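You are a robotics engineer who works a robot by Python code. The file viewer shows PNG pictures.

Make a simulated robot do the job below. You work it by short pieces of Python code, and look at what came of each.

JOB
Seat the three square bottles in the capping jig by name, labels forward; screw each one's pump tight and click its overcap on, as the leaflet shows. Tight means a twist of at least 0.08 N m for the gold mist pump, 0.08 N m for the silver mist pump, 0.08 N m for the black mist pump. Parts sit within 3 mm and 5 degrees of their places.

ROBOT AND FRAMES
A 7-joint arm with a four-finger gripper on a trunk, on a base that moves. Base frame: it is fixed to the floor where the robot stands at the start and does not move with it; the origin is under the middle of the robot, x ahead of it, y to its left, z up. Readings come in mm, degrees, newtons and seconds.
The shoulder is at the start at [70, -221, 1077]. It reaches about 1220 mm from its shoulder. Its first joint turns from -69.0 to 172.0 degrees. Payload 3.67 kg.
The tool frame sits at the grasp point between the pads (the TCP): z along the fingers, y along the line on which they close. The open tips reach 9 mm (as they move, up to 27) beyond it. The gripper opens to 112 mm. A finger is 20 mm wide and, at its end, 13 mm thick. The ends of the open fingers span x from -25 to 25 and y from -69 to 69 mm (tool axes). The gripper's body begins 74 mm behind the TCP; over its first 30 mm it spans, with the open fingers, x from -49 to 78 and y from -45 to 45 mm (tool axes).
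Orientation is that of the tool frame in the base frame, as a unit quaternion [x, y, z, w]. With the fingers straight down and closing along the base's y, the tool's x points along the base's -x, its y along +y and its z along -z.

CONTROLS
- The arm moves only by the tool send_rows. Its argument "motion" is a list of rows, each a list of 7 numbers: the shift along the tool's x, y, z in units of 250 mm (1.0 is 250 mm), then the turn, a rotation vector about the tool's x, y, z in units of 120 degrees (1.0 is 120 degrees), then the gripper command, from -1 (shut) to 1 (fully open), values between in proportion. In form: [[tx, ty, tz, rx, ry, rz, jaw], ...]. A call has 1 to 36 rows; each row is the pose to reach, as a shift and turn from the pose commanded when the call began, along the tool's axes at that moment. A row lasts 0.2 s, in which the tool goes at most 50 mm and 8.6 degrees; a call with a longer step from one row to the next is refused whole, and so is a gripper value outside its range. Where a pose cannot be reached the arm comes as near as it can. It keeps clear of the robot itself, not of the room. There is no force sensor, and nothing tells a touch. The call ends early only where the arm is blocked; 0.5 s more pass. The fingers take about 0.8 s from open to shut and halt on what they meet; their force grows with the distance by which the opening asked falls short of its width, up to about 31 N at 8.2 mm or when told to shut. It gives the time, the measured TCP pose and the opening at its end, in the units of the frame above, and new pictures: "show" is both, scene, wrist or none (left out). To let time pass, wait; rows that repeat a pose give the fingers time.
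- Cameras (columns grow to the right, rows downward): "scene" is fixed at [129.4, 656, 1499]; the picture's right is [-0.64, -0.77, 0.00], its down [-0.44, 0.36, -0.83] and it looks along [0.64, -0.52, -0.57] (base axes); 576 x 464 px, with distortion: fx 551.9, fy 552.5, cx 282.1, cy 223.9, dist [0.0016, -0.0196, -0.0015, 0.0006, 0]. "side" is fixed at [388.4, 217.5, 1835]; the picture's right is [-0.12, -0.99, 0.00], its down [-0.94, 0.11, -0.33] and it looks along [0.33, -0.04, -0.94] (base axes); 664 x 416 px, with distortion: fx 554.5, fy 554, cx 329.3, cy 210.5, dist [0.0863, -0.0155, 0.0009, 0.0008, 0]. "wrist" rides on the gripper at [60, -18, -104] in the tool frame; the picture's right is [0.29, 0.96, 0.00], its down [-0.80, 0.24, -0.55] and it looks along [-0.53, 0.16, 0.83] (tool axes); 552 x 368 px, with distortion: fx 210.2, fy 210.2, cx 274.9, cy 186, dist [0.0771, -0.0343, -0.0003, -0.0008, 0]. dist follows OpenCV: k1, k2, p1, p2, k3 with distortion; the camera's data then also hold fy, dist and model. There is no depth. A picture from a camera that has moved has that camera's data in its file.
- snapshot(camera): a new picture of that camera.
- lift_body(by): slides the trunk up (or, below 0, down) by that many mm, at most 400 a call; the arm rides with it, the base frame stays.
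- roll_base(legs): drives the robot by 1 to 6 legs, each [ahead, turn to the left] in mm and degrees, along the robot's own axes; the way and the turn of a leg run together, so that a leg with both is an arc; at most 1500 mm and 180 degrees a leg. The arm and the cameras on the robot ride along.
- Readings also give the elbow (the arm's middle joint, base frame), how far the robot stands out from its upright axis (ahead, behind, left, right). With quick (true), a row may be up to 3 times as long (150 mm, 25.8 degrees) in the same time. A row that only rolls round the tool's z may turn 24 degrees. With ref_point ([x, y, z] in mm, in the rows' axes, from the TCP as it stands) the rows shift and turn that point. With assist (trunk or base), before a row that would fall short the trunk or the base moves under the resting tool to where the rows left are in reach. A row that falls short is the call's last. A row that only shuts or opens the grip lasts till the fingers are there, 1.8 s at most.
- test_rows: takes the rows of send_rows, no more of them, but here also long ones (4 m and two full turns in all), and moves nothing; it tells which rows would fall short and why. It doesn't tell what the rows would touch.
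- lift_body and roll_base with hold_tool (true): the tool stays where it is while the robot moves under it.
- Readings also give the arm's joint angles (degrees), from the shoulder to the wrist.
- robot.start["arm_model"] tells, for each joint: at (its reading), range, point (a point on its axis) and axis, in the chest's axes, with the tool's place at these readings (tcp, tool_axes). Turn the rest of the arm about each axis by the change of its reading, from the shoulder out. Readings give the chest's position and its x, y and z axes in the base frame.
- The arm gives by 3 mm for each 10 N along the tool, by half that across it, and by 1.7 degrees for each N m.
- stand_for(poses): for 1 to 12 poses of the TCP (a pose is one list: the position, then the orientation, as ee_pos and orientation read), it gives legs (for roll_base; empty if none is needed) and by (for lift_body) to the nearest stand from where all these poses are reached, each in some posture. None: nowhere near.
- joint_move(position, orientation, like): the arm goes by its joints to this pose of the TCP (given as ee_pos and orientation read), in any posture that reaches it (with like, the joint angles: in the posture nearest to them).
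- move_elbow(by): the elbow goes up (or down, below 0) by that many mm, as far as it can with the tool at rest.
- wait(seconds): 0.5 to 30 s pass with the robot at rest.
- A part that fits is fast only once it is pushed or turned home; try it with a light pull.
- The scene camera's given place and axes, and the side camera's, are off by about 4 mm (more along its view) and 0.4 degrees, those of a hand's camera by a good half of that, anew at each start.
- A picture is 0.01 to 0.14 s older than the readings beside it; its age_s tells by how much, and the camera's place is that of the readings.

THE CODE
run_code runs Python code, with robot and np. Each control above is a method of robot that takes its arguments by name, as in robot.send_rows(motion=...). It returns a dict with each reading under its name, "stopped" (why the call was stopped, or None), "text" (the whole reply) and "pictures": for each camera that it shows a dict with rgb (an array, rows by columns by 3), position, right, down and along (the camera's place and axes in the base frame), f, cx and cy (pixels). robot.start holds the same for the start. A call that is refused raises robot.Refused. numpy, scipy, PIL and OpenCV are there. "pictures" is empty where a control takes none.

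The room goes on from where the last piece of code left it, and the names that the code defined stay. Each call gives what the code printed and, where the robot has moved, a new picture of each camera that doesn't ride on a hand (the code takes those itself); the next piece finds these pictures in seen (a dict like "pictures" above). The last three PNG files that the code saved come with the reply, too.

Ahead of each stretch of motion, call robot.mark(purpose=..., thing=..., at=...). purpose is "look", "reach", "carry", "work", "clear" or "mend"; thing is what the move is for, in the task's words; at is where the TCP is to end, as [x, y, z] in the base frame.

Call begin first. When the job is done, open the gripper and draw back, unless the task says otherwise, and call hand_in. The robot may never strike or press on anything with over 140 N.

Request:
begin()

```text
The code runs in /workdir/runs/start0.
time: 0.0
ee_pos: [617.4, -147.6, 1075.5]
orientation: [0.0, 1.0, 0.0, -0.001]
grip_width: 111.8
joint angles: [165.2, 5.2, 12.6, 115.5, -10.5, -51.5, 17.5]
elbow: [235.1, -258.2, 1567.5]
trunk travel left (down, up): [-525.0, 315.0]
robot x, y, heading: [5.2, 0.4, 0.1]
stands out: [683.0, 280.0, 300.0, 331.0]
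chest position: [-0.7, -0.7, 1076.7]
chest axes: [[1.0, 0.0, -0.0001], [0.0, 1.0, 0.0003], [0.0001, -0.0003, 1.0]]
at 0 s; pictures: scene, side
```

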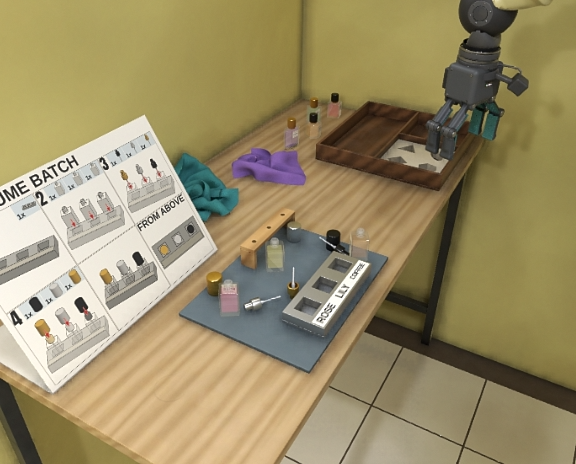

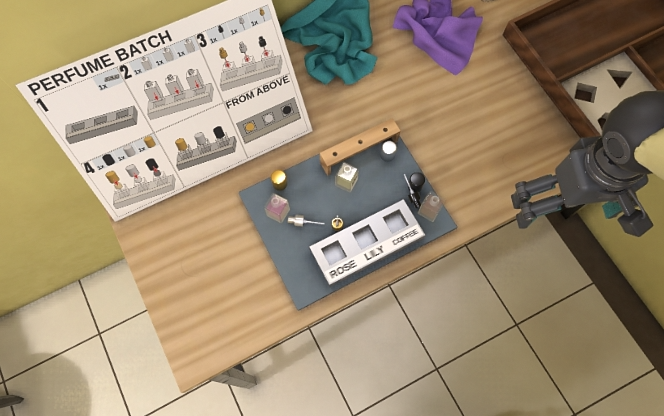

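```python
import cv2, json
from PIL import Image
print(robot.start.keys())
for k,v in robot.start.items():
    if k not in('pictures',): print(k, v)
P=robot.start['pictures']
for k,p in P.items():
    print(k,{a:b for a,b in p.items() if a!='rgb'})
def crop(p,box,s,name):
    im=Image.fromarray(p['rgb']).crop(box)
    im=im.resize((im.width*s,im.height*s),Image.BICUBIC); im.save(name)
crop(P['side'],(10,0,330,230),4,'a.png')
crop(P['side'],(230,110,470,320),5,'b.png')
crop(P['scene'],(170,190,400,380),5,'c.png')
```

```text
dict_keys(['stopped', 'text', 'time', 'ee_pos', 'orientation', 'grip_width', 'joint angles', 'elbow', 'trunk travel left (down, up)', 'robot x, y, heading', 'stands out', 'chest position', 'chest axes', 'pictures', 'arm_model'])
stopped None
text time: 0.0
ee_pos: [617.4, -147.6, 1075.5]
orientation: [0.0, 1.0, 0.0, -0.001]
grip_width: 111.8
joint angles: [165.2, 5.2, 12.6, 115.5, -10.5, -51.5, 17.5]
elbow: [235.1, -258.2, 1567.5]
trunk travel left (down, up): [-525.0, 315.0]
robot x, y, heading: [5.2, 0.4, 0.1]
stands out: [683.0, 280.0, 300.0, 331.0]
chest position: [-0.7, -0.7, 1076.7]
chest axes: [[1.0, 0.0, -0.0001], [0.0, 1.0, 0.0003], [0.0001, -0.0003, 1.0]]
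time 0.0
ee_pos [617.4, -147.6, 1075.5]
orientation [0.0, 1.0, 0.0, -0.001]
grip_width 111.8
joint angles [165.2, 5.2, 12.6, 115.5, -10.5, -51.5, 17.5]
elbow [235.1, -258.2, 1567.5]
trunk travel left (down, up) [-525.0, 315.0]
robot x, y, heading [5.2, 0.4, 0.1]
stands out [683.0, 280.0, 300.0, 331.0]
chest position [-0.7, -0.7, 1076.7]
chest axes [[1.0, 0.0, -0.0001], [0.0, 1.0, 0.0003], [0.0001, -0.0003, 1.0]]
arm_model {'at': [165.24, 5.25, 12.65, 115.55, -10.45, -51.52, 17.52], 'range': [[-66.0, 170.0], [-23.0, 147.0], [-147.0, 147.0], [2.0, 144.0], [-164.0, 164.0], [-115.0, 115.0], [-172.0, 172.0]], 'point': [[69.9, -135.9, 0.1], [69.9, -221.2, 0.2], [109.4, -235.4, 150.4], [236.4, -260.7, 492.5], [374.4, -224.0, 425.1], [618.1, -147.0, 222.1], [618.1, -147.0, 167.1]], 'axis': [[0.0, -1.0, 0.0003], [0.967, -0.0001, -0.2546], [0.2536, -0.0912, 0.963], [-0.189, 0.9717, 0.1418], [0.7466, 0.236, -0.622], [0.3016, -0.9534, 0.0003], [0.0003, -0.0002, -1.0]], 'slides': [False, False, False, False, False, False, False], 'tcp': [618.1, -147.0, 0.6], 'tool_axes': [[-1.0, -0.0006, -0.0003], [-0.0006, 1.0, -0.0002], [0.0003, -0.0002, -1.0]]}
scene {'position': array([ 129.4,  656. , 1499. ]), 'right': array([-0.6362, -0.7715,  0.    ]), 'down': array([-0.436 ,  0.3595, -0.8251]), 'along': array([ 0.6366, -0.5249, -0.5651]), 'f': 551.9, 'cx': 282.1, 'cy': 223.9, 'fy': 552.5, 'dist': array([ 0.0016, -0.0196, -0.0015,  0.0006,  0.    ]), 'model': 'radial', 'age_s': 0.047}
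wrist {'position': array([ 557.9, -166.5, 1181.3]), 'right': array([-0.2889,  0.9573, -0.0016]), 'down': array([0.7968, 0.2414, 0.5538]), 'along': array([ 0.5307,  0.1587, -0.8326]), 'f': 210.2, 'cx': 274.9, 'cy': 186.0, 'fy': 210.2, 'dist': array([ 0.0771, -0.0343, -0.0003, -0.0008,  0.    ]), 'model': 'radial', 'age_s': 0.02}
side {'position': array([ 388.4,  217.5, 1835. ]), 'right': array([-0.1214, -0.9926,  0.    ]), 'down': array([-0.9365,  0.1145, -0.3316]), 'along': array([ 0.3291, -0.0402, -0.9434]), 'f': 554.5, 'cx': 329.3, 'cy': 210.5, 'fy': 554.0, 'dist': array([ 0.0863, -0.0155,  0.0009,  0.0008,  0.    ]), 'model': 'radial', 'age_s': 0.05}
at 0 s; pictures: a.png, b.png, c.png
```

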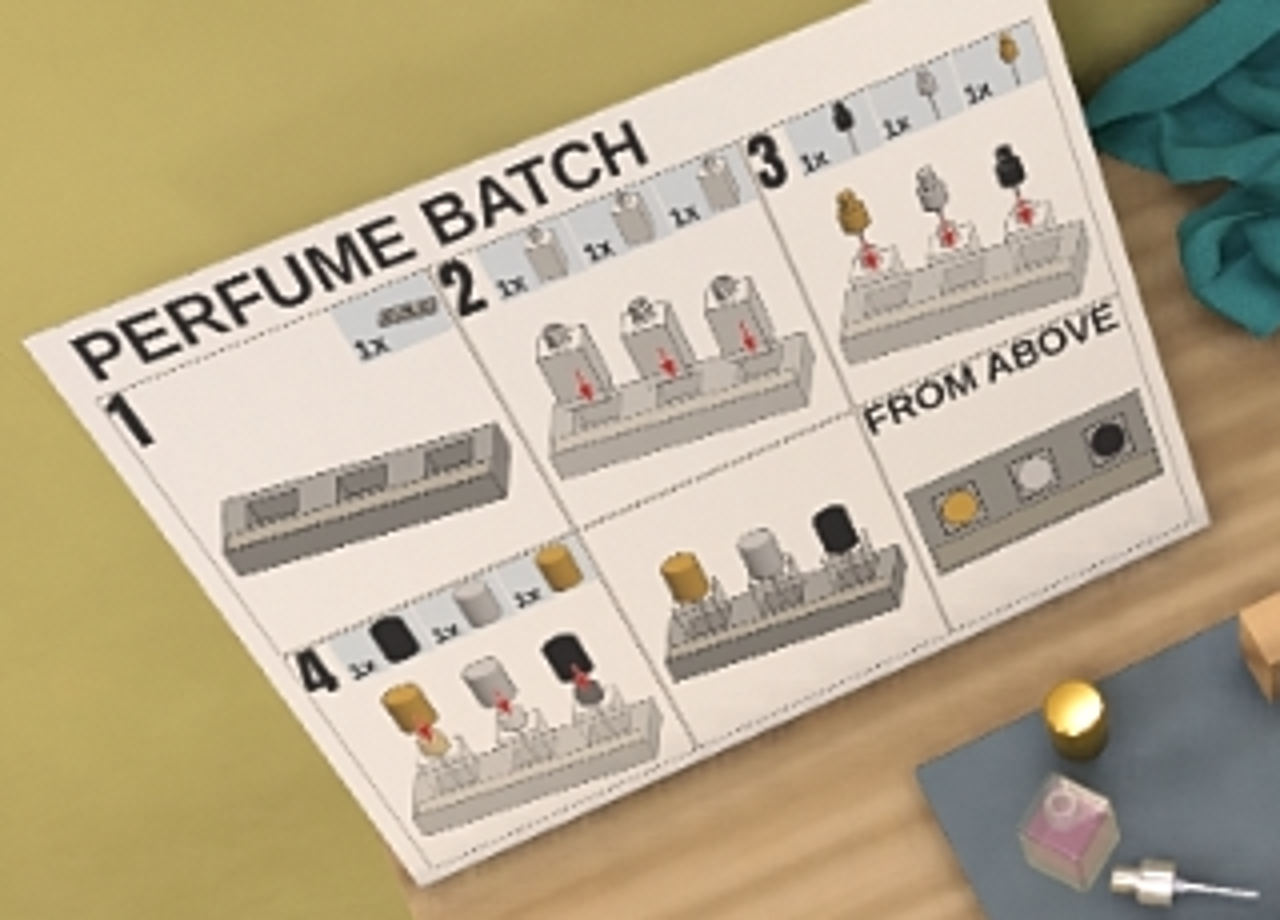

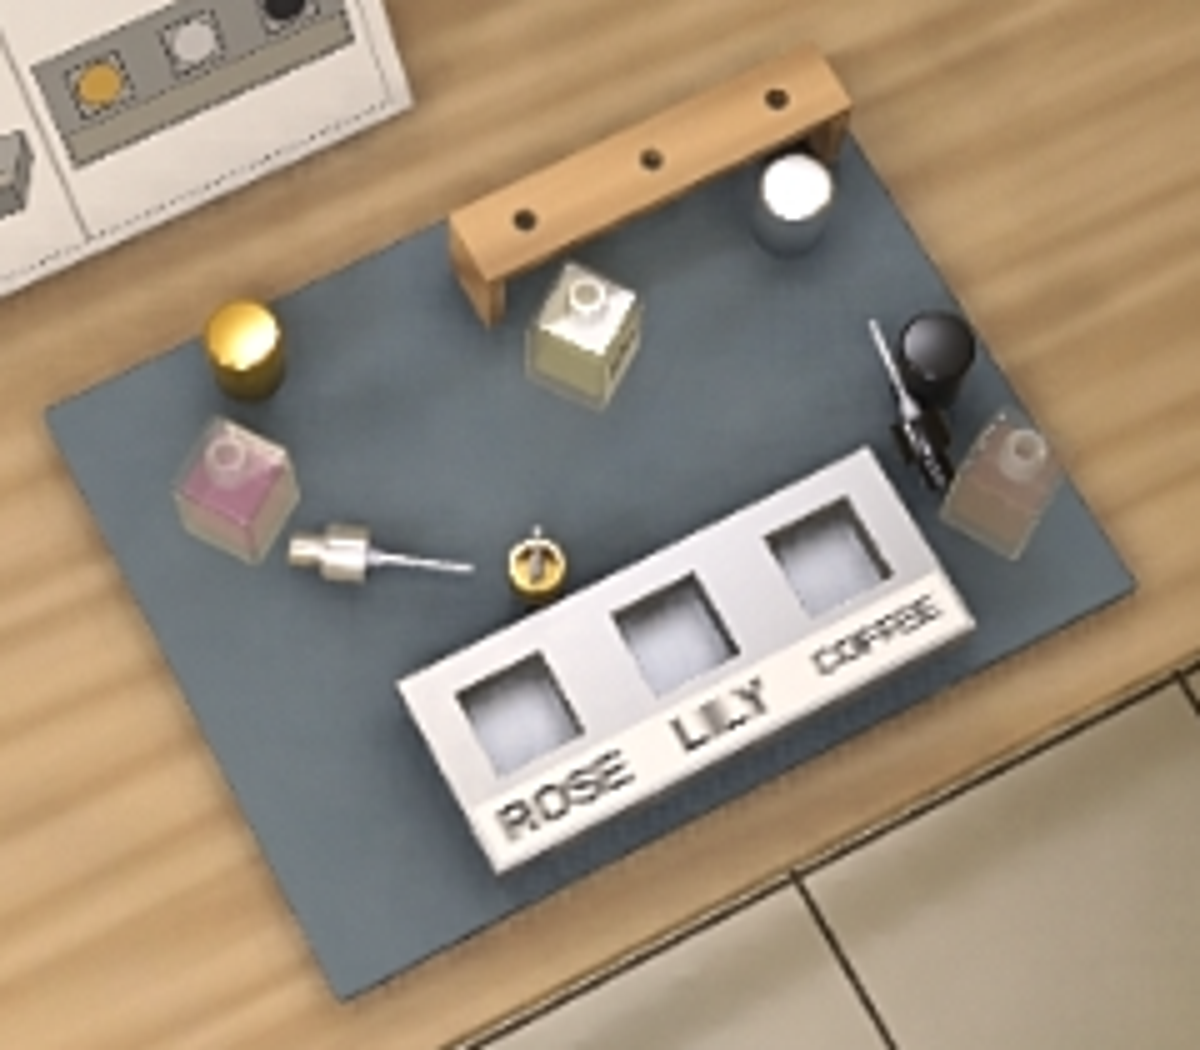

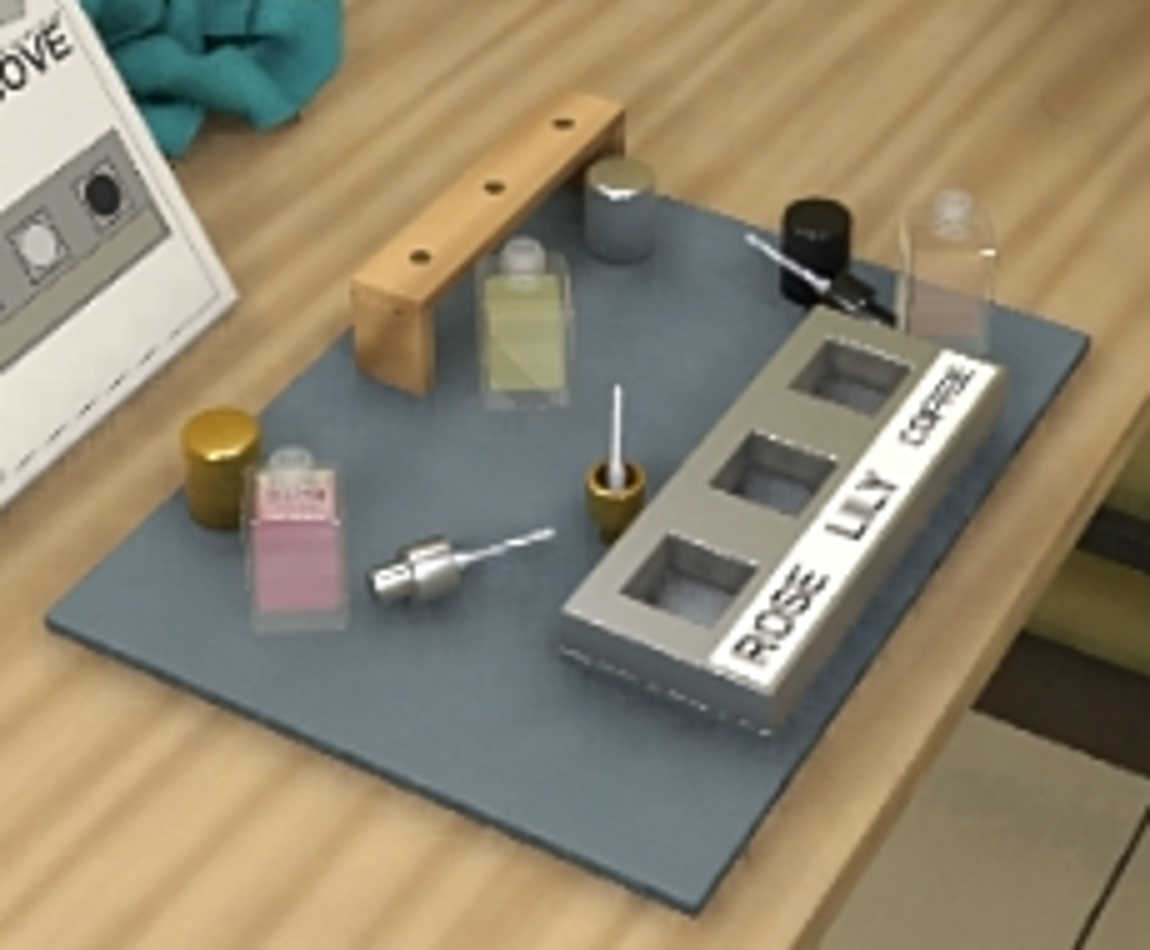

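```python
from scipy.spatial.transform import Rotation as Rot
import time
def Kd(p):
    return np.array([[p['f'],0,p['cx']],[0,p.get('fy',p['f']),p['cy']],[0,0,1.]]), np.array(p['dist'],float)
def Rc(p):
    R=np.array([p['right'],p['down'],p['along']],float)
    U,S,V=np.linalg.svd(R); return U@V
def proj(p,X):
    X=np.atleast_2d(np.array(X,float)); K,d=Kd(p)
    Y=(X-p['position'])@Rc(p).T
    uv,_=cv2.projectPoints(Y,np.zeros(3),np.zeros(3),K,d); return uv[:,0,:]
def ray(p,uv):
    K,d=Kd(p)
    n=cv2.undistortPointsIter(np.array(uv,float).reshape(1,1,2),K,d,None,None,(3,50,1e-9))[0,0]
    v=Rc(p).T@np.array([n[0],n[1],1]); return v/np.linalg.norm(v)
def onz(p,uv,z):
    v=ray(p,uv); o=np.array(p['position']); return o+v*(z-o[2])/v[2]
def tri(obs):
    A=np.zeros((3,3));b=np.zeros(3)
    for p,uv in obs:
        v=ray(p,uv);M=np.eye(3)-np.outer(v,v);A+=M;b+=M@p['position']
    X=np.linalg.solve(A,b)
    return X,[np.round(proj(p,X)[0]-uv,1) for p,uv in obs]
def avg(cam,n=8):
    ps=[robot.snapshot(camera=cam)['pictures'][cam] for i in range(n)]
    p=dict(ps[0]); p['rgbf']=np.mean([q['rgb'].astype(float) for q in ps],0); p['rgb']=np.clip(p['rgbf']+.5,0,255).astype(np.uint8)
    print('noise',np.std(ps[0]['rgb'].astype(float)-ps[1]['rgb']))
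    return p
S0=avg('scene');D0=avg('side');W0=avg('wrist',2)
def crop(p,box,s,name,pts=None,lines=None,grid=0,gamma=1):
    a=p['rgb']
    if gamma!=1: a=(255*(a/255.)**gamma).astype(np.uint8)
    im=Image.fromarray(a).crop(box)
    im=im.resize((im.width*s,im.height*s),Image.LANCZOS)
    a=np.array(im)
    f=lambda uv:(int(round((uv[0]+.5-box[0])*s*16-8)),int(round((uv[1]+.5-box[1])*s*16-8)))
    if grid:
        for x in range(-(-box[0]//grid)*grid,box[2],grid):
            X=int((x+.5-box[0])*s); cv2.line(a,(X,0),(X,8),(255,0,0),1); cv2.putText(a,str(x),(X-12,22),0,.4,(255,0,0),1)
        for y in range(-(-box[1]//grid)*grid,box[3],grid):
            Y=int((y+.5-box[1])*s); cv2.line(a,(0,Y),(8,Y),(255,0,0),1); cv2.putText(a,str(y),(10,Y+4),0,.4,(255,0,0),1)
    if pts is not None:
        for uv in proj(p,pts): cv2.circle(a,f(uv),40,(255,0,0),-1,cv2.LINE_AA,4)
    if lines is not None:
        for L in lines:
            U=proj(p,L)
            for i in range(len(U)-1): cv2.line(a,f(U[i]),f(U[i+1]),(0,255,0),1,cv2.LINE_AA,4)
    Image.fromarray(a).save(name)
def px(box,s,x,y): return np.array([x/s+box[0]-.5,y/s+box[1]-.5])
crop(W0,(0,0,552,368),2,'a.png')
crop(D0,(230,110,470,320),5,'b.png')
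crop(S0,(170,190,400,380),5,'c.png')
```

```text
noise 1.1141799943843271
noise 1.0869556048462177
noise 1.1134369550991212
at 0 s; pictures: a.png, b.png, c.png
```

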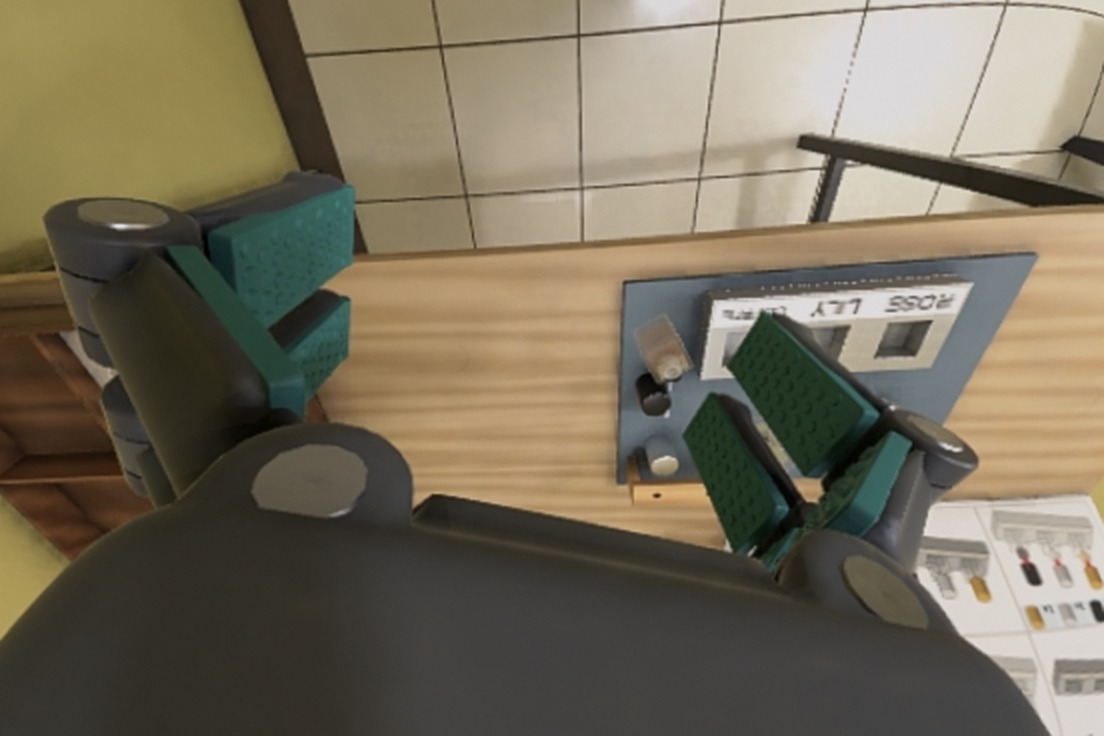

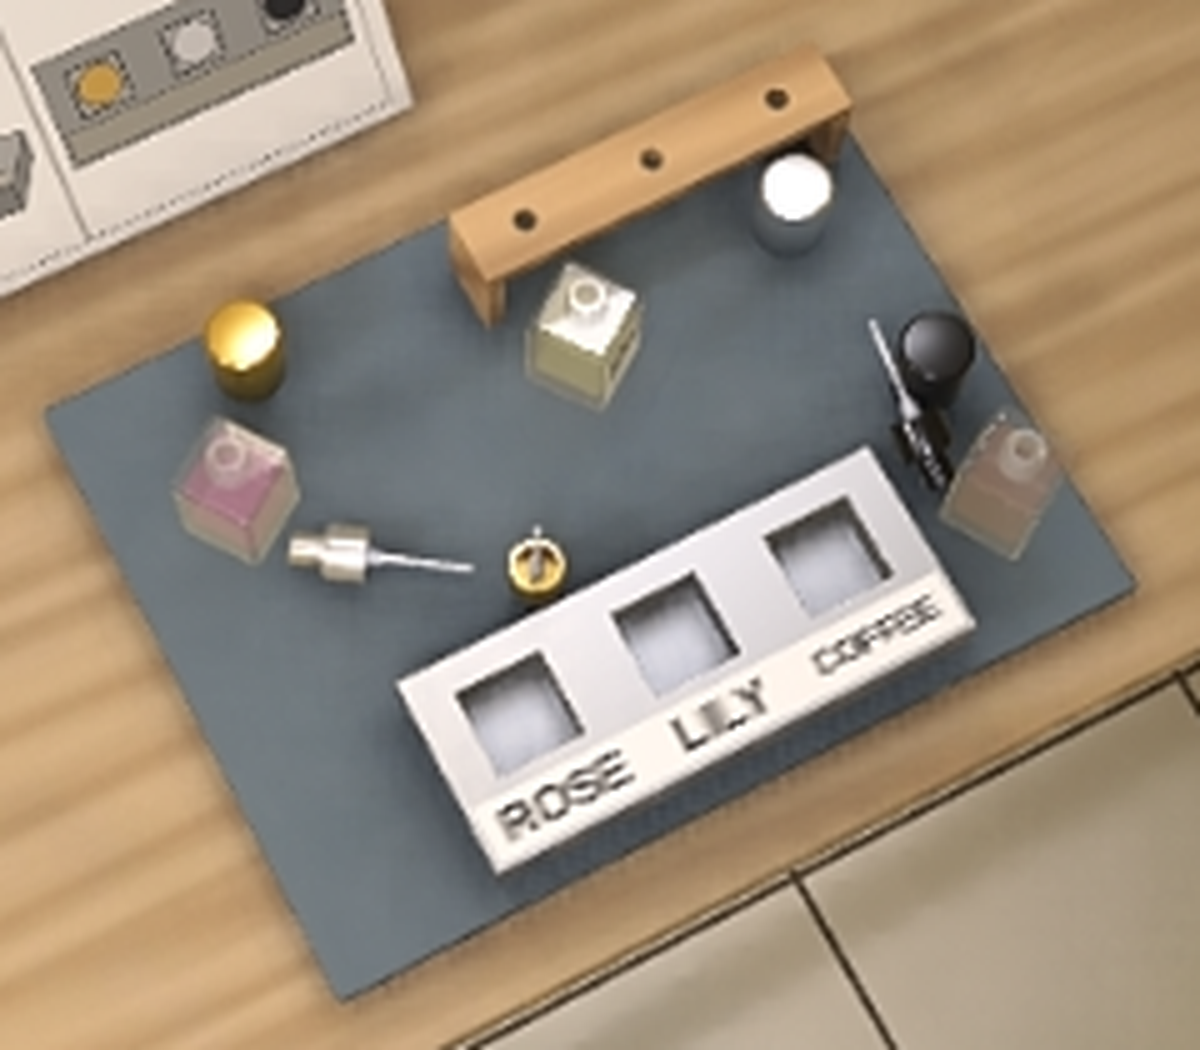

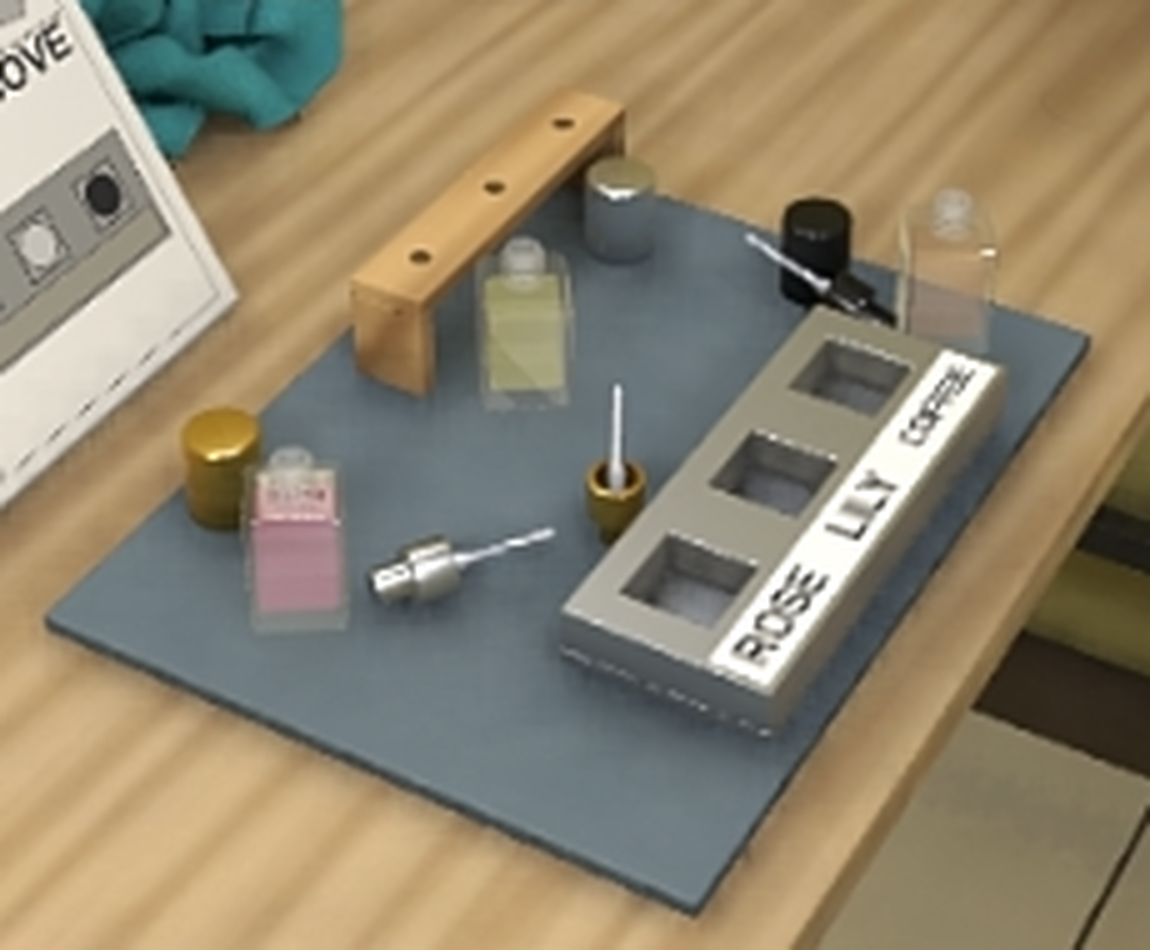

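```python
bD=(230,110,470,320);bS=(170,190,400,380)
C={'mat_nl':((345,1000),(697,910)),'mat_fl':((45,412),(46,621)),'mat_nr':((1137,586),(1090,338)),
'h1':((525,219),(421,257)),'h2':((651,159),(494,187)),'h3':((777,98),(564,123)),
'j_fl':((397,684),(562,610)),'j_nl':((499,873),(774,697)),'j_nr':((975,626),(1003,367)),'j_fr':((866,447),(820,308)),
'R_fl':((456,689),(621,594)),'R_fr':((541,649),(668,532)),'R_nr':((585,735),(759,567)),'R_nl':((500,777),(714,628)),
'L_fl':((610,611),(710,481)),'L_fr':((696,569),(752,428)),'L_nr':((741,654),(839,458)),'L_nl':((655,697),(798,515)),
'C_fl':((764,537),(789,383)),'C_fr':((849,495),(828,336)),'C_nr':((895,577),(912,366)),'C_nl':((811,620),(876,414)),
'gtip':((537,529),(618,386)),'stip':((473,568),(553,533)),'btip':((873,321),(748,237)),
'nR':((227,456),(290,458)),'nL':((587,293),(523,247)),'nC':((1028,445),(955,200)),
'cG':((243,335),(221,432)),'cS':((797,186),(621,177)),'cB':((938,346),(817,218)),
'gcol':((537,565),(615,478)),'shead':((290,548),(377,585)),
'rk_fl':((450,216),(352,283)),'rk_nl':((489,282),(419,304)),'rk_nr':((851,104),(625,108)),'rk_fr':((812,43),(568,88))}
T={}
for k,(d,s) in C.items():
    X,r=tri([(D0,px(bD,5,*d)),(S0,px(bS,5,*s))]);T[k]=X;print(k,np.round(X,1),r)
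crop(D0,(255,160,365,240),11,'a.png')
crop(S0,(195,215,325,325),9,'b.png')
crop(S0,(280,205,390,285),11,'c.png')
```

```text
mat_nl [558.  251.5 814.8] [array([1.1, 1.2]), array([-1.8, -0.6])]
mat_fl [800.8 344.  817.1] [array([1.4, 1.2]), array([-1.9, -0.7])]
mat_nr [678.6 -67.9 813.3] [array([1.5, 1.7]), array([-2.1, -0.5])]
h1 [837.2 149.4 866. ] [array([1.6, 1.6]), array([-2.1, -0.7])]
h2 [856.4  98.  866.1] [array([1.6, 1.6]), array([-2.1, -0.7])]
h3 [876.7  45.3 864.7] [array([1.8, 1.8]), array([-2.2, -0.7])]
j_fl [665.3 219.1 846.1] [array([1.4, 1.4]), array([-2. , -0.7])]
j_nl [590.9 190.2 844.2] [array([1.4, 1.6]), array([-2.2, -0.7])]
j_nr [662.3   3.5 844.1] [array([1.2, 1.4]), array([-1.7, -0.5])]
j_fr [736.6  30.6 842.6] [array([1.8, 1.9]), array([-2.5, -0.7])]
R_fl [660.8 197.3 844.1] [array([1.6, 1.7]), array([-2.4, -0.8])]
R_fr [672.4 164.6 845.5] [array([1.3, 1.4]), array([-1.9, -0.6])]
R_nr [637.7 153.  846.6] [array([1.2, 1.4]), array([-1.9, -0.6])]
R_nl [625.4 185.6 846.8] [array([1.4, 1.5]), array([-2.1, -0.7])]
L_fl [682.6 136.9 847.5] [array([1.6, 1.8]), array([-2.4, -0.7])]
L_fr [696.2 102.8 845.2] [array([1.4, 1.5]), array([-2. , -0.6])]
L_nr [661.2  91.7 847.4] [array([1.2, 1.3]), array([-1.8, -0.5])]
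L_nl [648.1 125.4 848. ] [array([1.4, 1.6]), array([-2.1, -0.6])]
C_fl [705.   75.9 847.2] [array([1.4, 1.5]), array([-2. , -0.6])]
C_fr [719.1  41.2 843.8] [array([1.3, 1.4]), array([-1.8, -0.5])]
C_nr [684.9  29.7 844. ] [array([1.2, 1.3]), array([-1.7, -0.5])]
C_nl [670.7  63.8 847.4] [array([1.4, 1.5]), array([-1.9, -0.6])]
gtip [703.6 162.4 891.1] [array([1.5, 1.6]), array([-2.2, -0.7])]
stip [711.8 185.2 829.7] [array([1.4, 1.5]), array([-2. , -0.7])]
btip [788.5  19.9 842.9] [array([1.5, 1.5]), array([-1.9, -0.6])]
nR [747.  271.1 888. ] [array([1.2, 1.2]), array([-1.7, -0.6])]
nL [795.1 131.8 886. ] [array([1.6, 1.6]), array([-2.1, -0.7])]
nC [716.4 -20.5 882.3] [array([1.7, 1.9]), array([-2.3, -0.6])]
cG [807.2 262.2 856.3] [array([1.3, 1.2]), array([-1.8, -0.6])]
cS [844.   41.4 852.9] [array([1.7, 1.7]), array([-2.2, -0.7])]
cB [771.1  -1.2 852.5] [array([1.6, 1.7]), array([-2.1, -0.6])]
gcol [704.4 162.1 847.9] [array([1.3, 1.4]), array([-1.9, -0.6])]
shead [726.6 253.2 834.2] [array([1.5, 1.5]), array([-2.2, -0.8])]
rk_fl [843.5 177.9 863.1] [array([1.6, 1.5]), array([-2. , -0.7])]
rk_nl [814.1 166.8 864.5] [array([1.3, 1.3]), array([-1.7, -0.6])]
rk_nr [871.   16.8 863.3] [array([1.8, 1.9]), array([-2.3, -0.8])]
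rk_fr [897.5  27.4 865. ] [array([2.2, 2.2]), array([-2.7, -0.9])]
at 0 s; pictures: a.png, b.png, c.png
```

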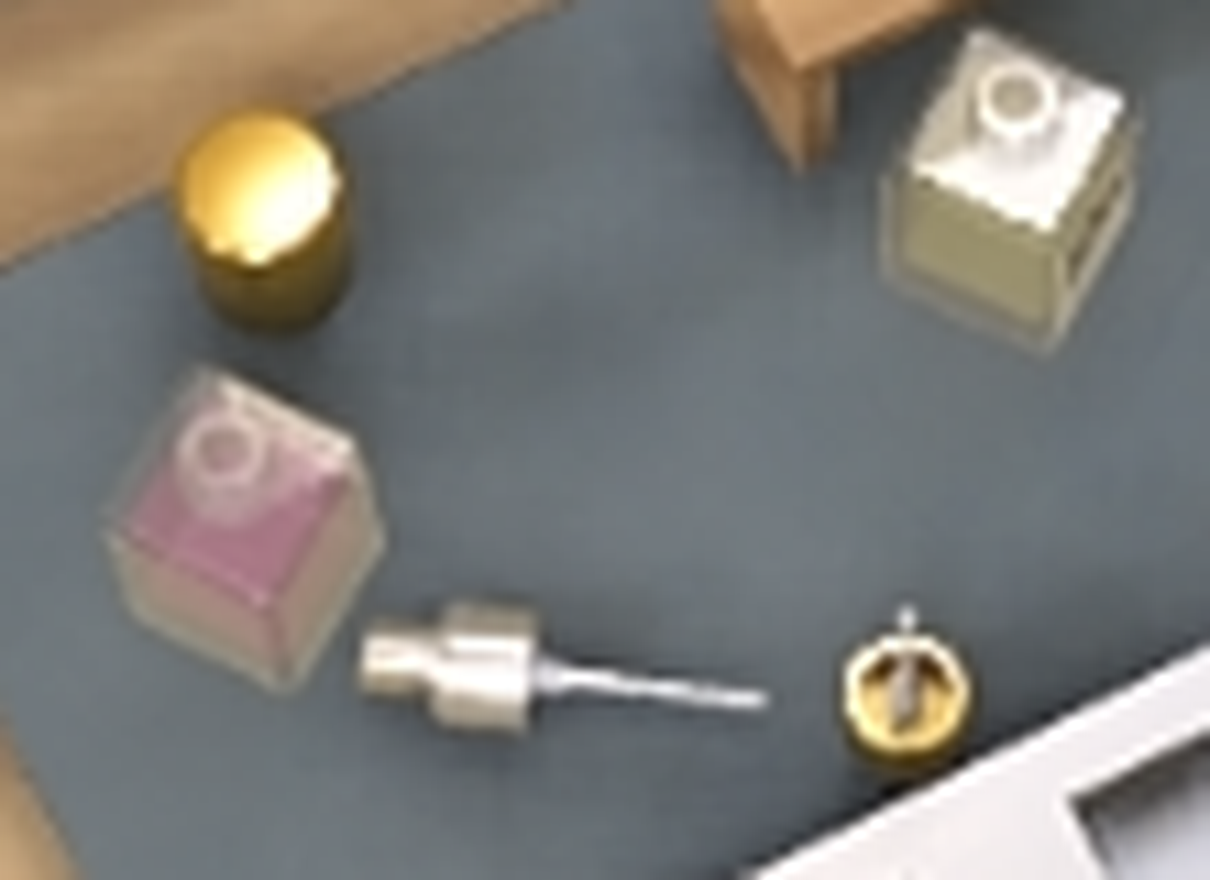

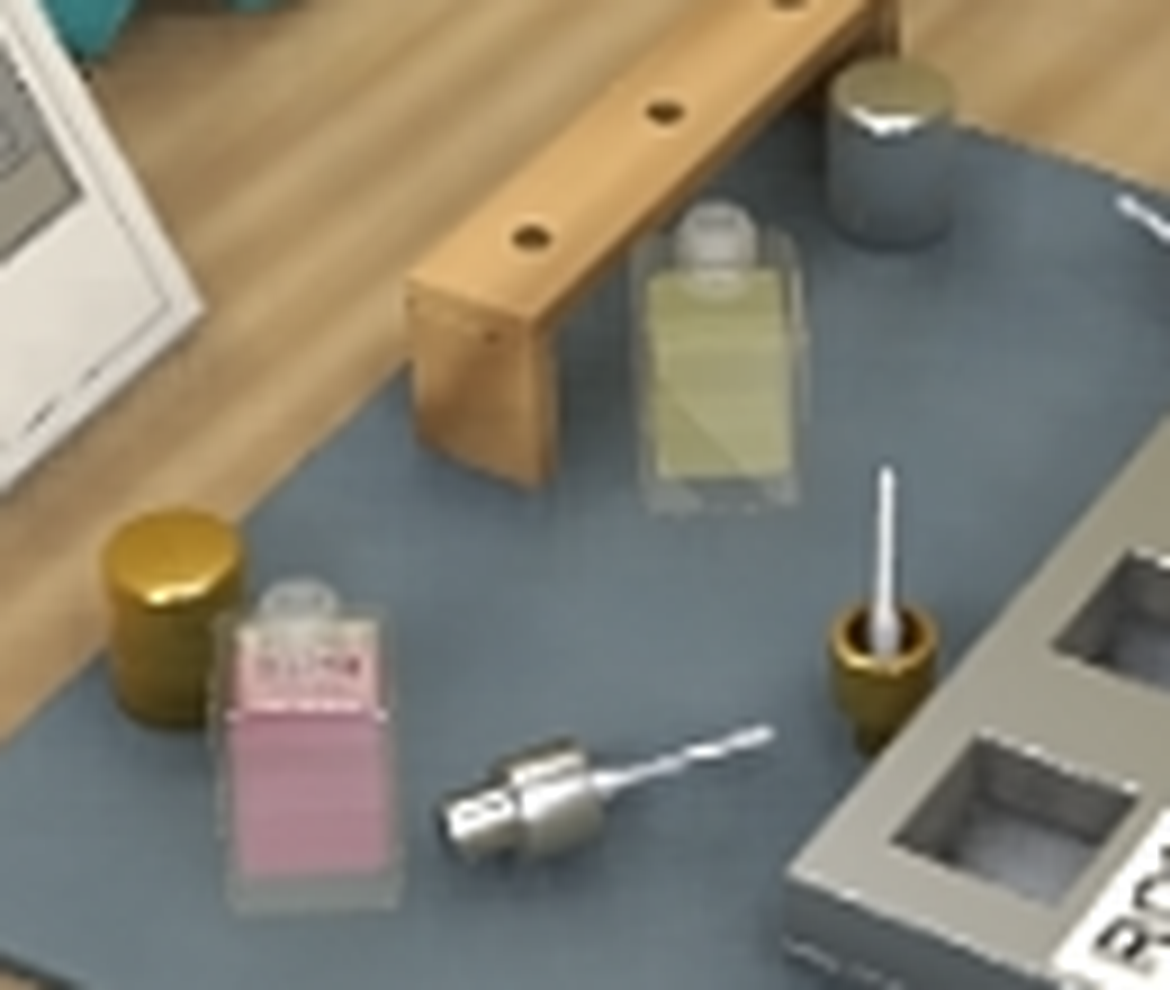

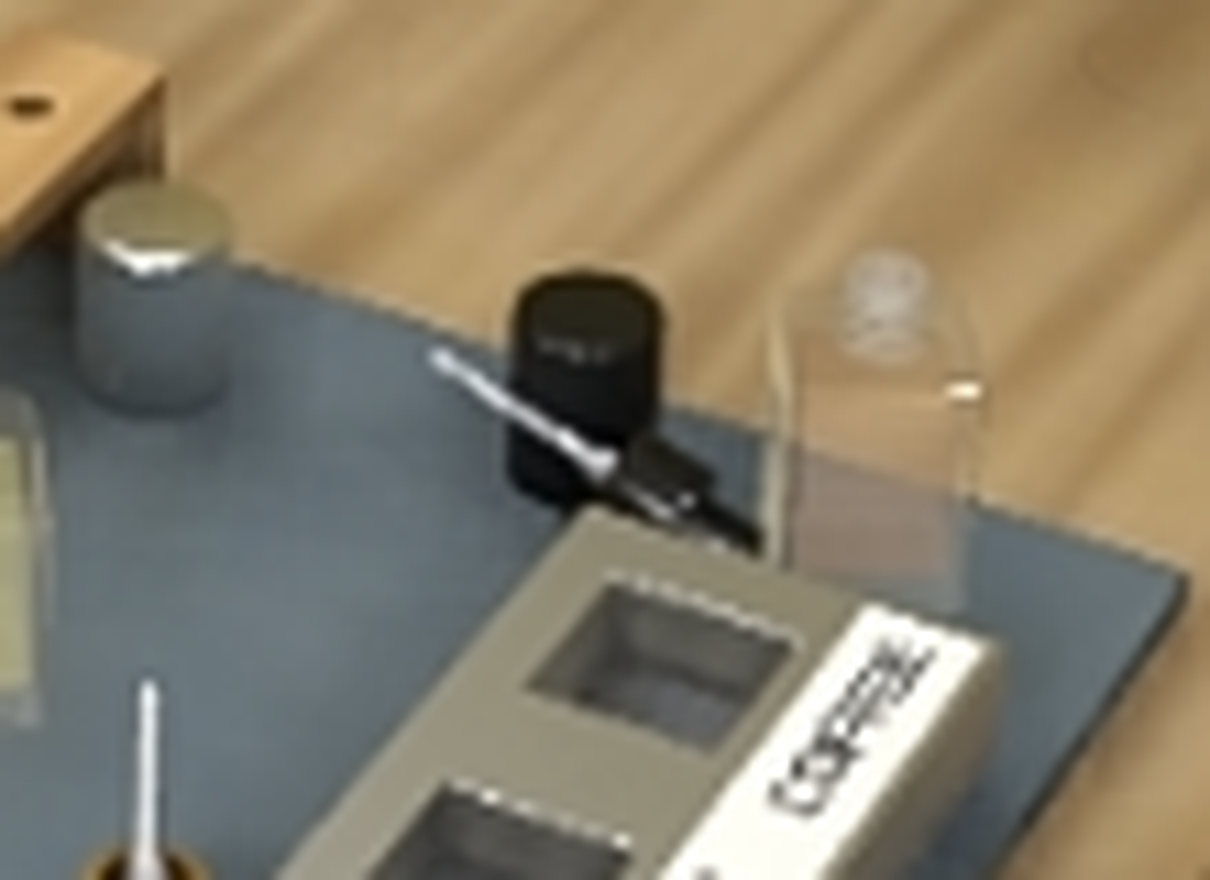

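```python
tcp=np.array(robot.start['ee_pos'])
tips=[tcp+np.array([sx*25,sy*56,-9]) for sx in(-1,1) for sy in(-1,1)]
crop(S0,(410,0,550,170),6,'a.png',pts=[tcp]+tips,gamma=.7)
crop(D0,(490,90,664,260),6,'b.png',pts=[tcp]+tips,gamma=.7)
crop(D0,(385,160,455,230),14,'c.png',gamma=.55)
```

```text
at 0 s; pictures: a.png, b.png, c.png
```

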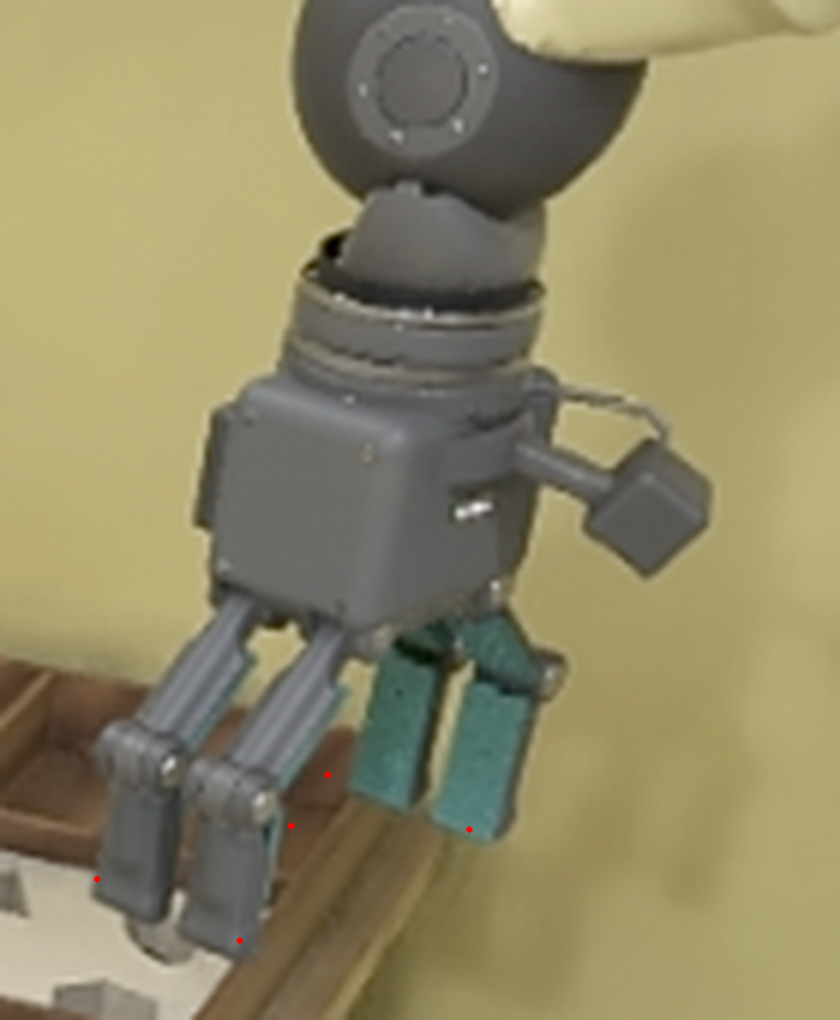

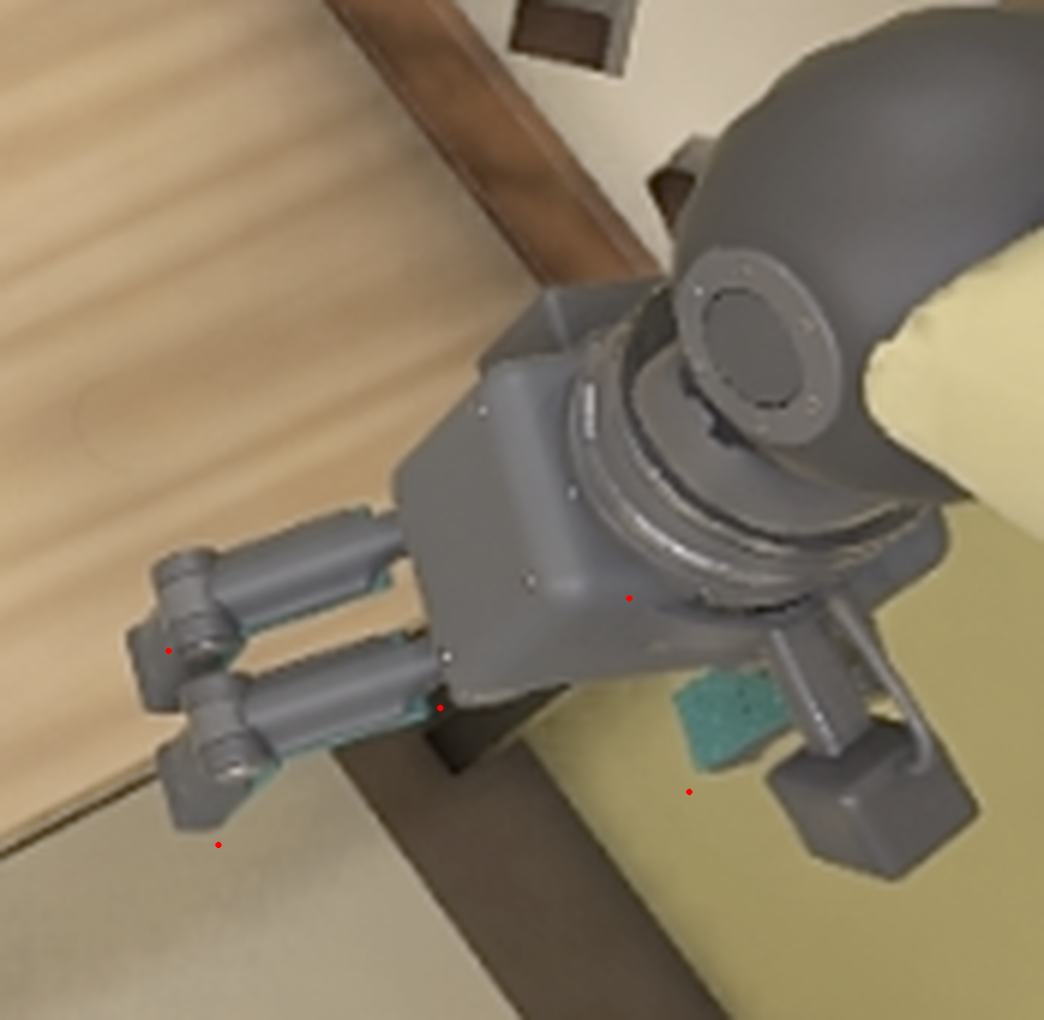

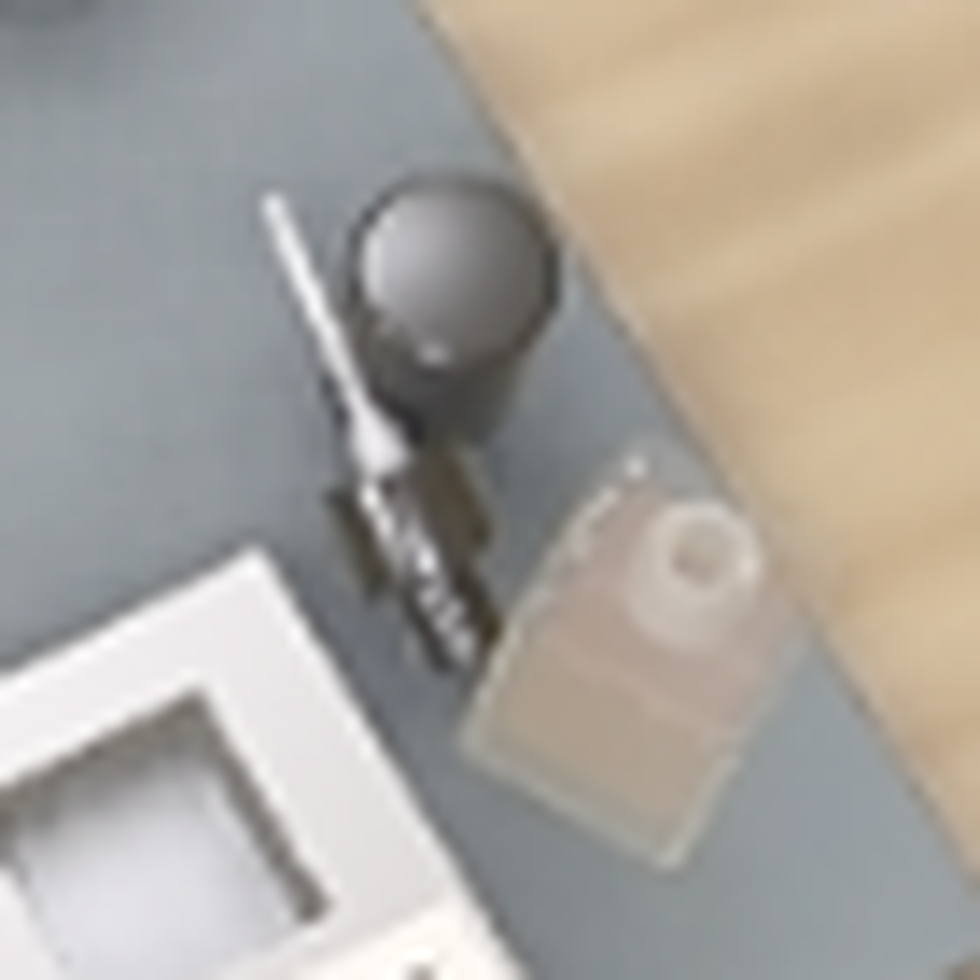

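```python
W0=avg('wrist',6)
crop(W0,(300,115,530,260),5,'a.png')
crop(D0,(300,190,435,295),9,'b.png')
crop(S0,(275,245,380,345),10,'c.png')
```

```text
noise 1.348873387893808
at 0 s; pictures: a.png, b.png, c.png
```

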